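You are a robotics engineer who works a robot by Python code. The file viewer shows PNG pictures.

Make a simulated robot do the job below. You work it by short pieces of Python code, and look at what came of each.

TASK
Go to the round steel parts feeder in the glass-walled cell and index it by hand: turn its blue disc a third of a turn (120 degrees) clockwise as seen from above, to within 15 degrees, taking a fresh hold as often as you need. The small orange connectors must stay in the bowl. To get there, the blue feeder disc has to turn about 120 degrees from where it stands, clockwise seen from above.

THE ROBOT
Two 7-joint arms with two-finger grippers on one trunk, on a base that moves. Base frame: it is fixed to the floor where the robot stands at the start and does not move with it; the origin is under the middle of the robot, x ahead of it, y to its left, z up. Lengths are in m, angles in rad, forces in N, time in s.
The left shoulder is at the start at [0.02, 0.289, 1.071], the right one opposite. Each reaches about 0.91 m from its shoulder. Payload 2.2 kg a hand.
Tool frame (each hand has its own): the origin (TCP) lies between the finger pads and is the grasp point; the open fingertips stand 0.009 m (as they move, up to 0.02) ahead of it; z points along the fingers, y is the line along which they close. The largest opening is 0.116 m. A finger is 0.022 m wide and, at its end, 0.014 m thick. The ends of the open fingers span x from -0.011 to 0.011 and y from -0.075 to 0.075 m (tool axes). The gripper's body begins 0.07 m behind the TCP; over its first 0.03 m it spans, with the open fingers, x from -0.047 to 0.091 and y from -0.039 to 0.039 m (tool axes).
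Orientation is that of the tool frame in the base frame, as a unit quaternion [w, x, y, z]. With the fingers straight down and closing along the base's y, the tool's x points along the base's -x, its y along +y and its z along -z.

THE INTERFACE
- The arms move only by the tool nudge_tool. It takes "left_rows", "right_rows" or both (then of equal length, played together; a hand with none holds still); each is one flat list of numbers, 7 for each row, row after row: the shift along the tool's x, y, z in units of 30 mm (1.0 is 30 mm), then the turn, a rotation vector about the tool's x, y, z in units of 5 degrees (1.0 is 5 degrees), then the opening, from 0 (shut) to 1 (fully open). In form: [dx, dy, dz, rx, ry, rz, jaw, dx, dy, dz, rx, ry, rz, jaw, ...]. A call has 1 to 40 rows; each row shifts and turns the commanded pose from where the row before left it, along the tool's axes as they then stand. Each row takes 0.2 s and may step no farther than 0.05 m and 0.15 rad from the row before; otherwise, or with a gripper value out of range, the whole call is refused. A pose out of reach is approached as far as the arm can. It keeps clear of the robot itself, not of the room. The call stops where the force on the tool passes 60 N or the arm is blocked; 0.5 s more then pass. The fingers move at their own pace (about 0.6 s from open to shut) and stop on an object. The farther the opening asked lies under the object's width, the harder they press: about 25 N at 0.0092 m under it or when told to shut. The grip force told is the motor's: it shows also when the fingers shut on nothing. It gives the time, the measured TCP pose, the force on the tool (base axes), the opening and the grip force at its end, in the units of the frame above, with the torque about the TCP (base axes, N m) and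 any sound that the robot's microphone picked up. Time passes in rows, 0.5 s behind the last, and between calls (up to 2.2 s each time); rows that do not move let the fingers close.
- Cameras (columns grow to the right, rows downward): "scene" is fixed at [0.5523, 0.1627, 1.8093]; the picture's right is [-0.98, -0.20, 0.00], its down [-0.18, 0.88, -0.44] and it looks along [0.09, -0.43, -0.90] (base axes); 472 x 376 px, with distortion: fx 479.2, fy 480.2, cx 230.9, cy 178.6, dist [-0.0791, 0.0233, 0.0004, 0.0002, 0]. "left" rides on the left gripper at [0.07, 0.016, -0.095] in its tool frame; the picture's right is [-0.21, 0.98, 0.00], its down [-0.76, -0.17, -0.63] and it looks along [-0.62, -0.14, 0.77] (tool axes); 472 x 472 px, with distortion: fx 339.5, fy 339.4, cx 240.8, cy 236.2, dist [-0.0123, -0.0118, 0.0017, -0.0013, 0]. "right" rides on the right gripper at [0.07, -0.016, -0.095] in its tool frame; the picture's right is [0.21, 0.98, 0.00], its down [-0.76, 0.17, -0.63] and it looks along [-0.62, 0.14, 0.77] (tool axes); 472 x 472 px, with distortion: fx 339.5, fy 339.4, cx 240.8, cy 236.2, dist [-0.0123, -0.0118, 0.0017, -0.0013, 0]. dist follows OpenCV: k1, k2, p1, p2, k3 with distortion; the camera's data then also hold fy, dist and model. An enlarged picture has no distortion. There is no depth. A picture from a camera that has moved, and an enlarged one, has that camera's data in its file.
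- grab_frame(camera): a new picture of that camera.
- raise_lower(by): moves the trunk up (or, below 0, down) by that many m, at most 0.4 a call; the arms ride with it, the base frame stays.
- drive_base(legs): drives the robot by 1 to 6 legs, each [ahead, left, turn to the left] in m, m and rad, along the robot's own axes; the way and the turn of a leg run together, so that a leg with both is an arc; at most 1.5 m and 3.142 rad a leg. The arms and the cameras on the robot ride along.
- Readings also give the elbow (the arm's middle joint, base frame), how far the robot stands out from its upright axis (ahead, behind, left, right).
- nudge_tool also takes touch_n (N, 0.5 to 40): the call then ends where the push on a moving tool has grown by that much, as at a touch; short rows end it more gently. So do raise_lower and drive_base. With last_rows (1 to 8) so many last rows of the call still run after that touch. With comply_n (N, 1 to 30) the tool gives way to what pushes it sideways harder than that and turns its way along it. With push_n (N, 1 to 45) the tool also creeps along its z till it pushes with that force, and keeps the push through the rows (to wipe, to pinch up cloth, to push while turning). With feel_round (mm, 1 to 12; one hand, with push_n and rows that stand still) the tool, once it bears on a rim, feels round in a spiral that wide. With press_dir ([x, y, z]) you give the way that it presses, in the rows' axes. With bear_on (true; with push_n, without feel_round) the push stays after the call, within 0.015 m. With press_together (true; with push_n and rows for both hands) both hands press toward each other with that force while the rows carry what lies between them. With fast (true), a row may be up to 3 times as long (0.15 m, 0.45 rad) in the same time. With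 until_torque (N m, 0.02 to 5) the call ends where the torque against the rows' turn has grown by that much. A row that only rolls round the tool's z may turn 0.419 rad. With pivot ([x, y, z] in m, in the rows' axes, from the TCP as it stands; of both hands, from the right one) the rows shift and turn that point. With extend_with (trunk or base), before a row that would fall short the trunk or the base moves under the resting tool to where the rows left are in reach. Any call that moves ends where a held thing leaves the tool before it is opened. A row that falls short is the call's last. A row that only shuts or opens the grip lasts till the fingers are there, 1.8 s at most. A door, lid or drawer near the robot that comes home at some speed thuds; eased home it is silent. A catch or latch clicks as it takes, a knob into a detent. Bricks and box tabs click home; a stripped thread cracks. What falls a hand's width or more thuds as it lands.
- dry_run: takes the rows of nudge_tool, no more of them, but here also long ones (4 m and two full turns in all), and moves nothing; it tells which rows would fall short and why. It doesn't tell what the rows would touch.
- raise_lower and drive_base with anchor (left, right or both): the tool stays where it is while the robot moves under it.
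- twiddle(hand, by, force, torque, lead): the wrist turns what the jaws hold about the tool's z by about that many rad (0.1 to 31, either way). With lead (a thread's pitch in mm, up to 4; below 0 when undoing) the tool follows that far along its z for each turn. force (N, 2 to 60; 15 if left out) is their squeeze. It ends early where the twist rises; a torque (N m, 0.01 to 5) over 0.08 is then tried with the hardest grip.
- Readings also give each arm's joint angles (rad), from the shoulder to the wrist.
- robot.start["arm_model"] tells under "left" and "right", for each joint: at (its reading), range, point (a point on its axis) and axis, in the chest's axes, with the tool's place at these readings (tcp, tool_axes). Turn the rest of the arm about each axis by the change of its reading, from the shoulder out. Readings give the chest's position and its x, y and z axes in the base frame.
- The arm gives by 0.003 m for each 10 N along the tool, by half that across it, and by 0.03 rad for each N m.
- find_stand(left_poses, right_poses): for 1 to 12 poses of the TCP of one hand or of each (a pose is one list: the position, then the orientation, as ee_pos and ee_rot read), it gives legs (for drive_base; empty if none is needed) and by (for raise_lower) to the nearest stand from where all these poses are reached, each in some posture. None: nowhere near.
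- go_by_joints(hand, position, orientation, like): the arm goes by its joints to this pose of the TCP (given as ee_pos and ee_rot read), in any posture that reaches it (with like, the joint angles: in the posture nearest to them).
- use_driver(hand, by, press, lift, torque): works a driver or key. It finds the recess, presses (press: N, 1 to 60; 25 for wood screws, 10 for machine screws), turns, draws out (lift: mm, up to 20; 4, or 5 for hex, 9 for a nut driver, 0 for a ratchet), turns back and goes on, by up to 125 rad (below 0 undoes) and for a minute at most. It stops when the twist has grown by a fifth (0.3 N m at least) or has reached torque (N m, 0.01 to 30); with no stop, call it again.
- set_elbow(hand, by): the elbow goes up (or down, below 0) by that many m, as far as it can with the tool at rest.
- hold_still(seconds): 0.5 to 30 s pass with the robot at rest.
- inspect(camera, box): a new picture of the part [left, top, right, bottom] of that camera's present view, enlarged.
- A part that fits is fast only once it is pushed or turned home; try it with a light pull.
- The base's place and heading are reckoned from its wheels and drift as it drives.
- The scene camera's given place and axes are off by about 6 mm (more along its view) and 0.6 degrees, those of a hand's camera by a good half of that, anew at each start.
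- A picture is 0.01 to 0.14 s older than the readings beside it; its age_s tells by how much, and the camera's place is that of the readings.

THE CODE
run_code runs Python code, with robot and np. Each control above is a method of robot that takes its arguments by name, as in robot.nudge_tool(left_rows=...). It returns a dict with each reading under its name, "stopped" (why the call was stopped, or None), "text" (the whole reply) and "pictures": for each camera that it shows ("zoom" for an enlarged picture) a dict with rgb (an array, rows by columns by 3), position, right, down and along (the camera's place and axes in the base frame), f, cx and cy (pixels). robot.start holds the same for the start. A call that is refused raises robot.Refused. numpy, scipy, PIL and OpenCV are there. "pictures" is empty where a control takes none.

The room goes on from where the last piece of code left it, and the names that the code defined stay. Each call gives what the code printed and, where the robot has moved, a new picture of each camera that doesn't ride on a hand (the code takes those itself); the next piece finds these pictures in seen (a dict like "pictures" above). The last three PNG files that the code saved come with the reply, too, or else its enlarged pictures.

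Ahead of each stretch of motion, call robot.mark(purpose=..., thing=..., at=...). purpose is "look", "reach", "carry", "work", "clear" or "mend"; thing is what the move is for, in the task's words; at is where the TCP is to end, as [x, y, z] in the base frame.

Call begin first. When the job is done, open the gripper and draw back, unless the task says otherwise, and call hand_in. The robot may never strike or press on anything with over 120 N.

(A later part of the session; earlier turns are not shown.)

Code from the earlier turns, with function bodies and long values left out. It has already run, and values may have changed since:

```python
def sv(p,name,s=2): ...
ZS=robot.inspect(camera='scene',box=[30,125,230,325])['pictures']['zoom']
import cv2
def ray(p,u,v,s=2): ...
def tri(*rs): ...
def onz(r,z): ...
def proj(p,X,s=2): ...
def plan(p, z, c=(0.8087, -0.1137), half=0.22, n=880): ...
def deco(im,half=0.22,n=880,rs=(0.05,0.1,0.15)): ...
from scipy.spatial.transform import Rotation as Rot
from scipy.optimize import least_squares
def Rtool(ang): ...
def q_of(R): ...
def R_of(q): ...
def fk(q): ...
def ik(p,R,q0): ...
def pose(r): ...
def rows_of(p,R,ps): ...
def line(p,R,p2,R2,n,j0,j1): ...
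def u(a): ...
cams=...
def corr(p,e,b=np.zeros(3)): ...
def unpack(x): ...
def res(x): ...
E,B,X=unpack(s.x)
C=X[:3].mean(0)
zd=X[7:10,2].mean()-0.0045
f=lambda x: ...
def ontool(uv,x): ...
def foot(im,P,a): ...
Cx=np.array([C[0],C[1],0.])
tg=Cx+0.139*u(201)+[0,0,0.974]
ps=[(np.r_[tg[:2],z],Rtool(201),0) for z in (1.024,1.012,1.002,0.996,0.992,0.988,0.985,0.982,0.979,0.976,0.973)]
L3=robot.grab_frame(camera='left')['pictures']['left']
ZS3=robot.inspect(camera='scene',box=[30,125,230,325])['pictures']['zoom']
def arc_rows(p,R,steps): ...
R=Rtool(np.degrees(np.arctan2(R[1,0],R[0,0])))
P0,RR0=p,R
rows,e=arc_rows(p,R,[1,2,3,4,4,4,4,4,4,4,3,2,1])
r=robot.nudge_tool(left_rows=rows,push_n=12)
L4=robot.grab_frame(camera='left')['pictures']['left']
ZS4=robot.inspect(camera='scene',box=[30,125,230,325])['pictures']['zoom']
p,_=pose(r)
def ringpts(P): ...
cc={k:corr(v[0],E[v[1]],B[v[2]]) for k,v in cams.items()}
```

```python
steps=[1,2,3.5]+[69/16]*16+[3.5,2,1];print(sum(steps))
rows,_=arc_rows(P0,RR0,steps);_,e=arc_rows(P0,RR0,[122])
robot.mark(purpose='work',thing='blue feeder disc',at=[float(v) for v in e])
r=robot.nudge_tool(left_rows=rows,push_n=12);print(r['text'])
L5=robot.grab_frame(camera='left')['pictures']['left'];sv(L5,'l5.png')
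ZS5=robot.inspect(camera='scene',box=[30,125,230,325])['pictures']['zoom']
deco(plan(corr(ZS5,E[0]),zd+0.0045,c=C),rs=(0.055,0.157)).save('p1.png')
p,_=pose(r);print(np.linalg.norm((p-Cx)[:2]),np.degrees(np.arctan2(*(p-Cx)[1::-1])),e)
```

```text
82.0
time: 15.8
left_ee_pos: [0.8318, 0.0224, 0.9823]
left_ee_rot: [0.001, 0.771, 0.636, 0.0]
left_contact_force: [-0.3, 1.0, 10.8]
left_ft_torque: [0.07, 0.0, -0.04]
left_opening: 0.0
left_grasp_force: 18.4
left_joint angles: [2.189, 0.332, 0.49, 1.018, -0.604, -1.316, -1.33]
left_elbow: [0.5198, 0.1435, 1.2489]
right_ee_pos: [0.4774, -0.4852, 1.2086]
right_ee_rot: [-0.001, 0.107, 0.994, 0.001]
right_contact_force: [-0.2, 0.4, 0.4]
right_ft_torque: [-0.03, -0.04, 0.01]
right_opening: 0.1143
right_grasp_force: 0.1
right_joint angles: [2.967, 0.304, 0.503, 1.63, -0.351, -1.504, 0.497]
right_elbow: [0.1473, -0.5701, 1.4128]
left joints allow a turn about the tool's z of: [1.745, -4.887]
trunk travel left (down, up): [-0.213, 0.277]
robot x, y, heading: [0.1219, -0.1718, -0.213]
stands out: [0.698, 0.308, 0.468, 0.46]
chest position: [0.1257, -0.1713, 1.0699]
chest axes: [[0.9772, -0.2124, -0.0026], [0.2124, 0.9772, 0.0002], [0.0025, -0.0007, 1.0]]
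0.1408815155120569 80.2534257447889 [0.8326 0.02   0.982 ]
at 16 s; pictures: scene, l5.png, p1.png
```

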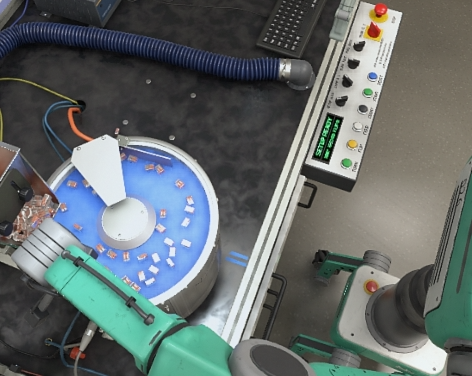

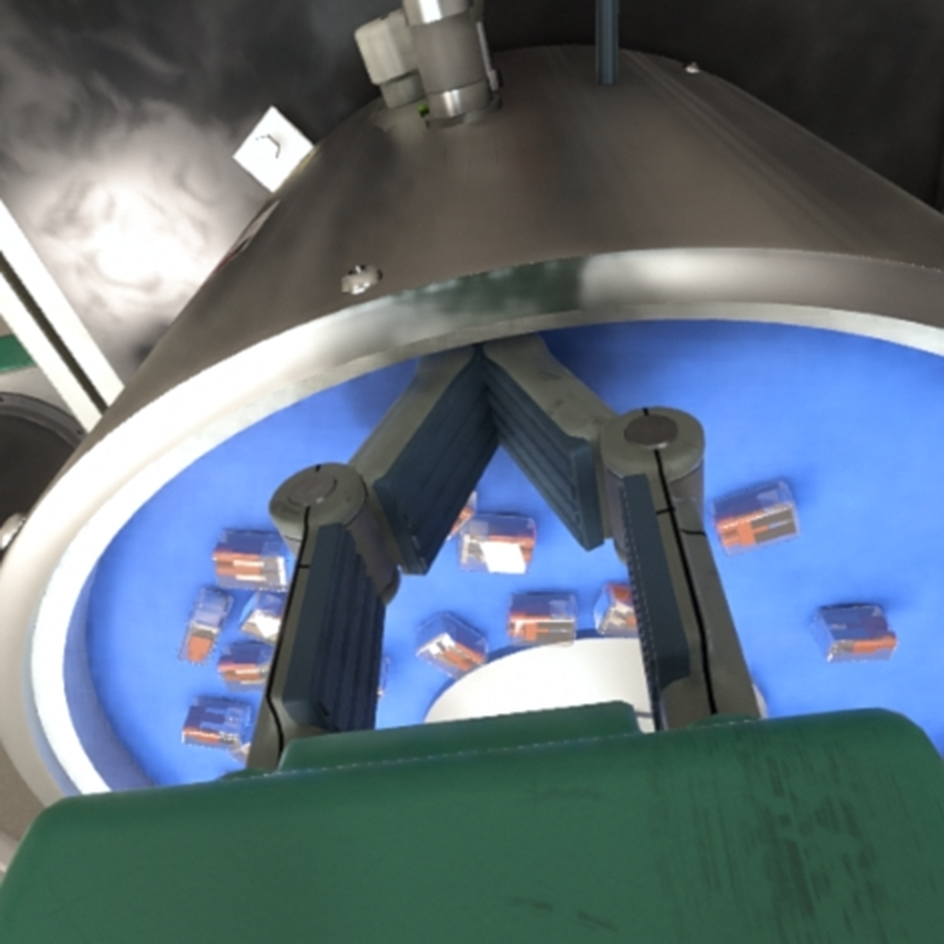

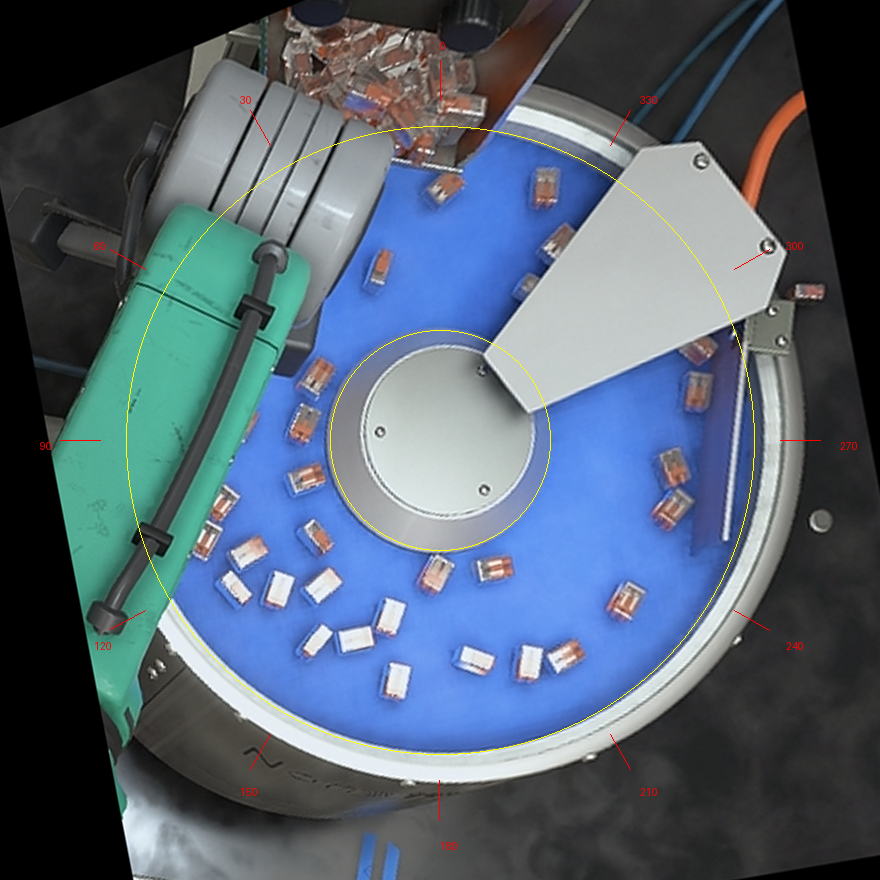

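```python
p,R=pose(r);a0=np.degrees(np.arctan2(R[1,0],R[0,0]))
end=np.array([0.60,-0.07,1.19])
ps=[(p+[0,0,dz],R,0) for dz in (0.006,0.02,0.042)]
b0=ps[-1][0];b1=b0+[0,0,0.10];n=12
for i in range(1,n+1):
    t=i/n;t=t+0.12*np.sin(np.pi*t)*t*2;t=min(t,1)
    q=(1-t)**2*b0+2*t*(1-t)*b1+t*t*end
    ps.append((q,Rtool(a0+(130-a0)*t*t),float(np.clip((0.79-q[0])/0.15,0,1))))
rows=rows_of(p,R,ps);a=np.array(rows).reshape(-1,7);print(np.linalg.norm(a[:,:3],axis=1)*0.03,a[:,5]*5,a[:,6])
d=robot.dry_run(left_rows=rows)['text'];print(d)
assert 'every row is in reach' in d
robot.mark(purpose='clear',thing='blue feeder disc',at=[float(v) for v in end])
r=robot.nudge_tool(left_rows=rows);print(r['text'])
L6=robot.grab_frame(camera='left')['pictures']['left'];R6=robot.grab_frame(camera='right')['pictures']['right'];sv(L6,'l6.png');sv(R6,'r6.png')
ZS6=robot.inspect(camera='scene',box=[30,125,230,325])['pictures']['zoom'];sv(ZS6,'zs6.png')
def omap(P):
    im=plan(corr(P,E[0]),zd+0.0045,c=C).astype(np.float32);m=((im[...,2]-im[...,0])<45).astype(np.float32)
    yy,xx=np.mgrid[:880,:880];rr=np.hypot(xx-439.5,yy-439.5)/2000;an=np.degrees(np.arctan2(439.5-xx,439.5-yy))%360
    return m*((rr>0.06)&(rr<0.13)&((an<285)|(an>335)))
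m0,m1=omap(ZS),omap(ZS6)
sc=[(float((cv2.warpAffine(m0,cv2.getRotationMatrix2D((439.5,439.5),-float(a),1),(880,880))*m1).sum()),float(a)) for a in np.arange(0,360,0.5)]
print('clockwise',sorted(sc)[-3:],m0.sum())
```

```text
[0.006  0.014  0.022  0.0175 0.0199 0.0232 0.0272 0.0314 0.0347 0.0363 0.0354 0.0319 0.0265 0.0199 0.0135] [ 0.      0.      0.     -0.3992 -1.3765 -2.5822 -3.9029 -5.1642 -6.1645 -6.7235 -6.7302 -6.1777 -5.1722 -3.9138 -2.6546] [0.     0.     0.     0.     0.     0.     0.     0.1284 0.3154 0.5192 0.7233 0.9107 1.     1.     1.    ]
every row is in reach
time: 19.8
left_ee_pos: [0.6003, -0.0711, 1.1841]
left_ee_rot: [-0.001, 0.423, 0.906, 0.003]
left_contact_force: [0.0, -0.5, -0.1]
left_ft_torque: [0.01, -0.01, 0.02]
left_opening: 0.1142
left_grasp_force: 0.1
left_joint angles: [2.906, 0.148, 0.426, 1.569, -0.237, -1.419, -0.232]
left_elbow: [0.3196, 0.123, 1.4131]
right_ee_pos: [0.4787, -0.4831, 1.2095]
right_ee_rot: [-0.001, 0.107, 0.994, 0.001]
right_contact_force: [0.5, -0.5, -0.6]
right_ft_torque: [-0.03, 0.01, -0.02]
right_opening: 0.1143
right_grasp_force: 0.1
right_joint angles: [2.965, 0.304, 0.503, 1.627, -0.351, -1.506, 0.497]
right_elbow: [0.1494, -0.5684, 1.409]
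left joints allow a turn about the tool's z of: [3.316, -3.316]
trunk travel left (down, up): [-0.213, 0.277]
robot x, y, heading: [0.1219, -0.1718, -0.213]
stands out: [0.5, 0.308, 0.399, 0.46]
chest position: [0.1259, -0.1716, 1.0694]
chest axes: [[0.9772, -0.2124, -0.003], [0.2124, 0.9772, 0.0004], [0.0028, -0.001, 1.0]]
clockwise [(12563.58984375, 120.5), (12808.1181640625, 119.5), (12974.5458984375, 120.0)] 18893.0
at 20 s; pictures: scene, l6.png, r6.png, zs6.png
```

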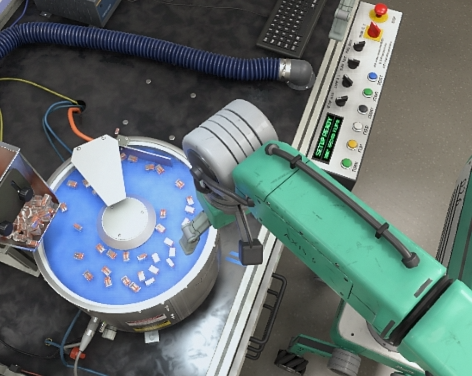

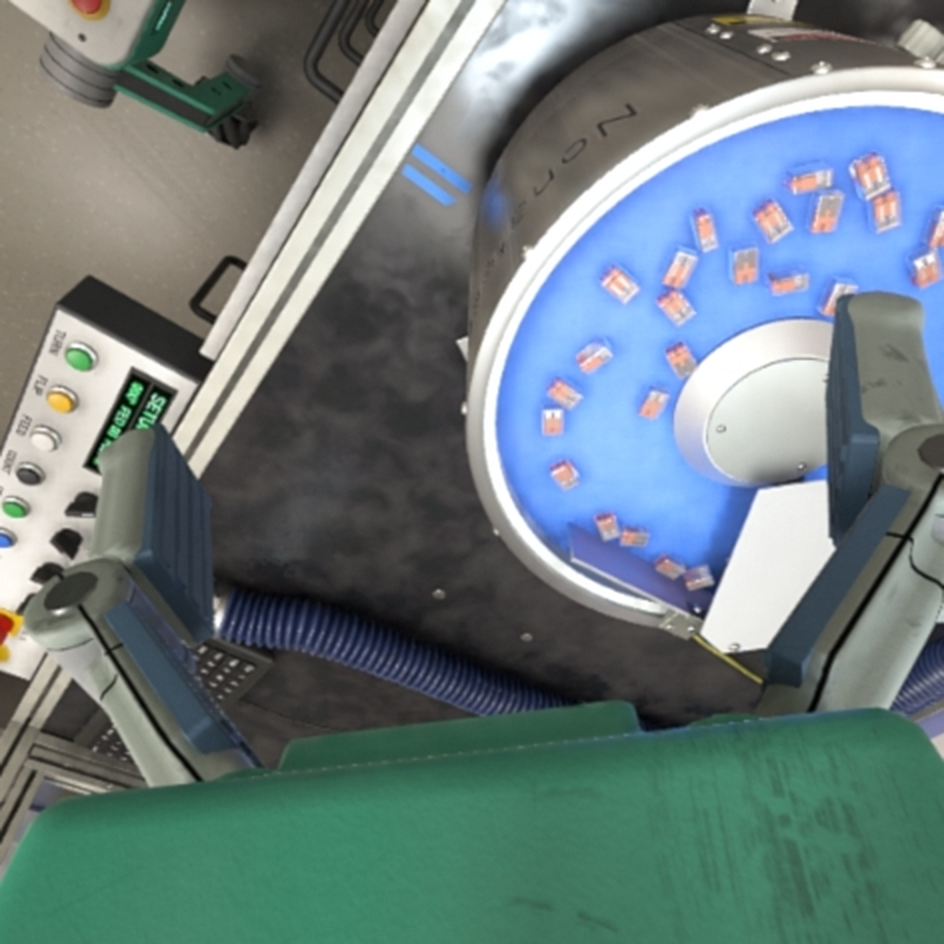

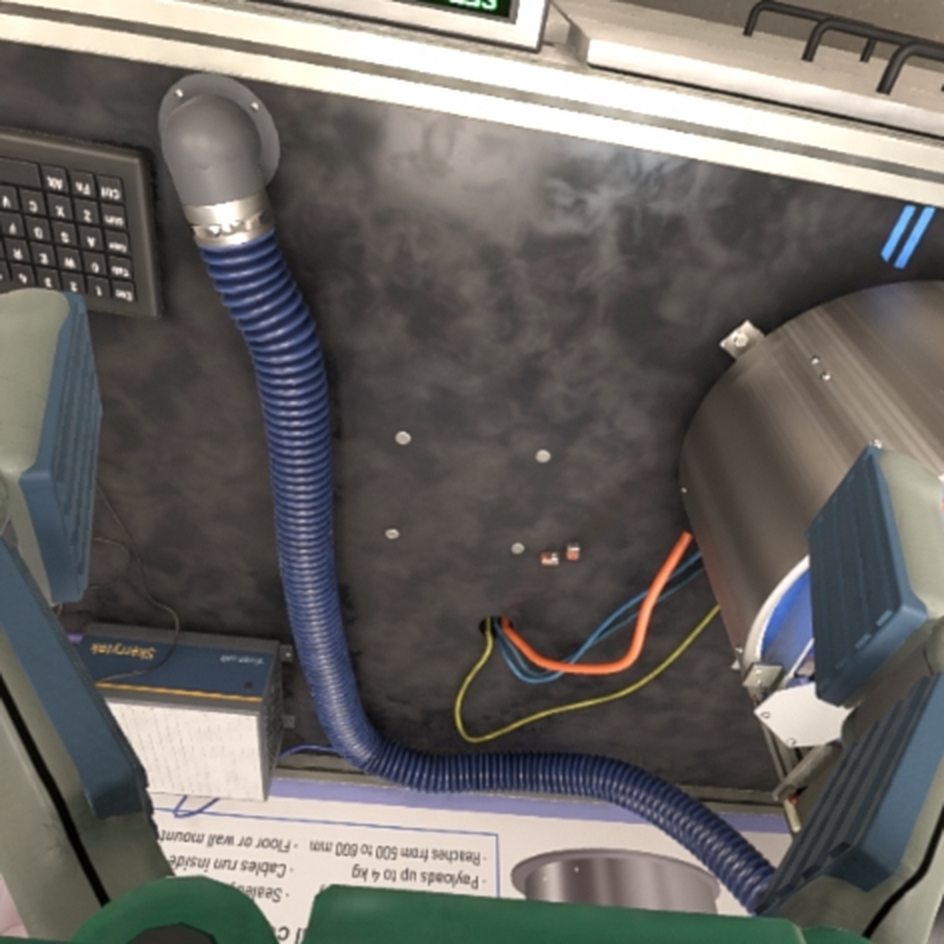

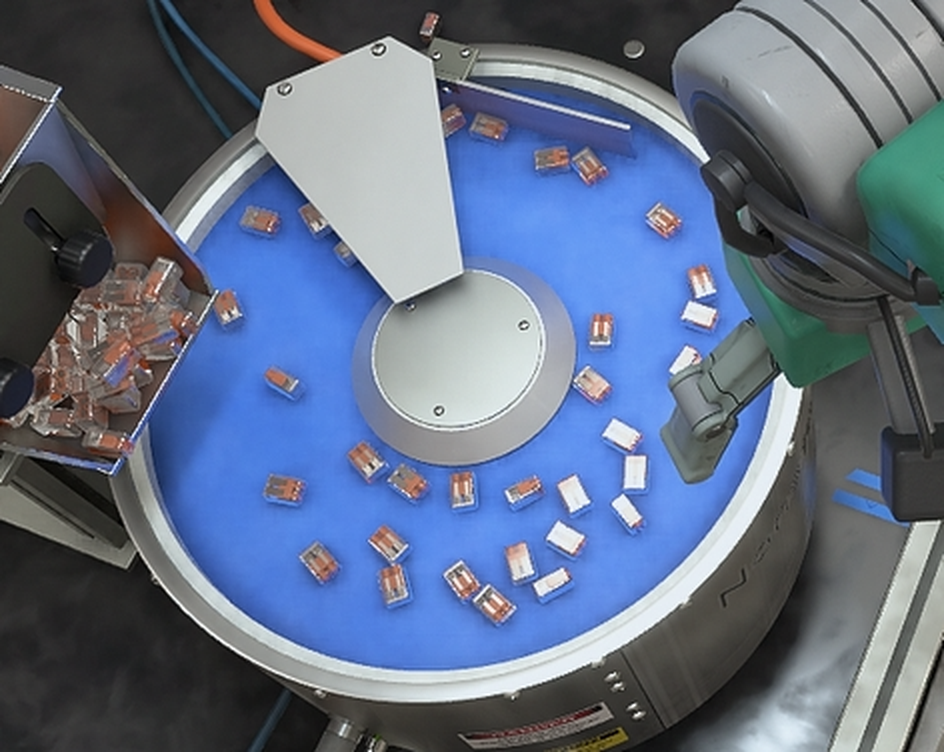

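Request:
hand_in()

```text
Handed in.
```

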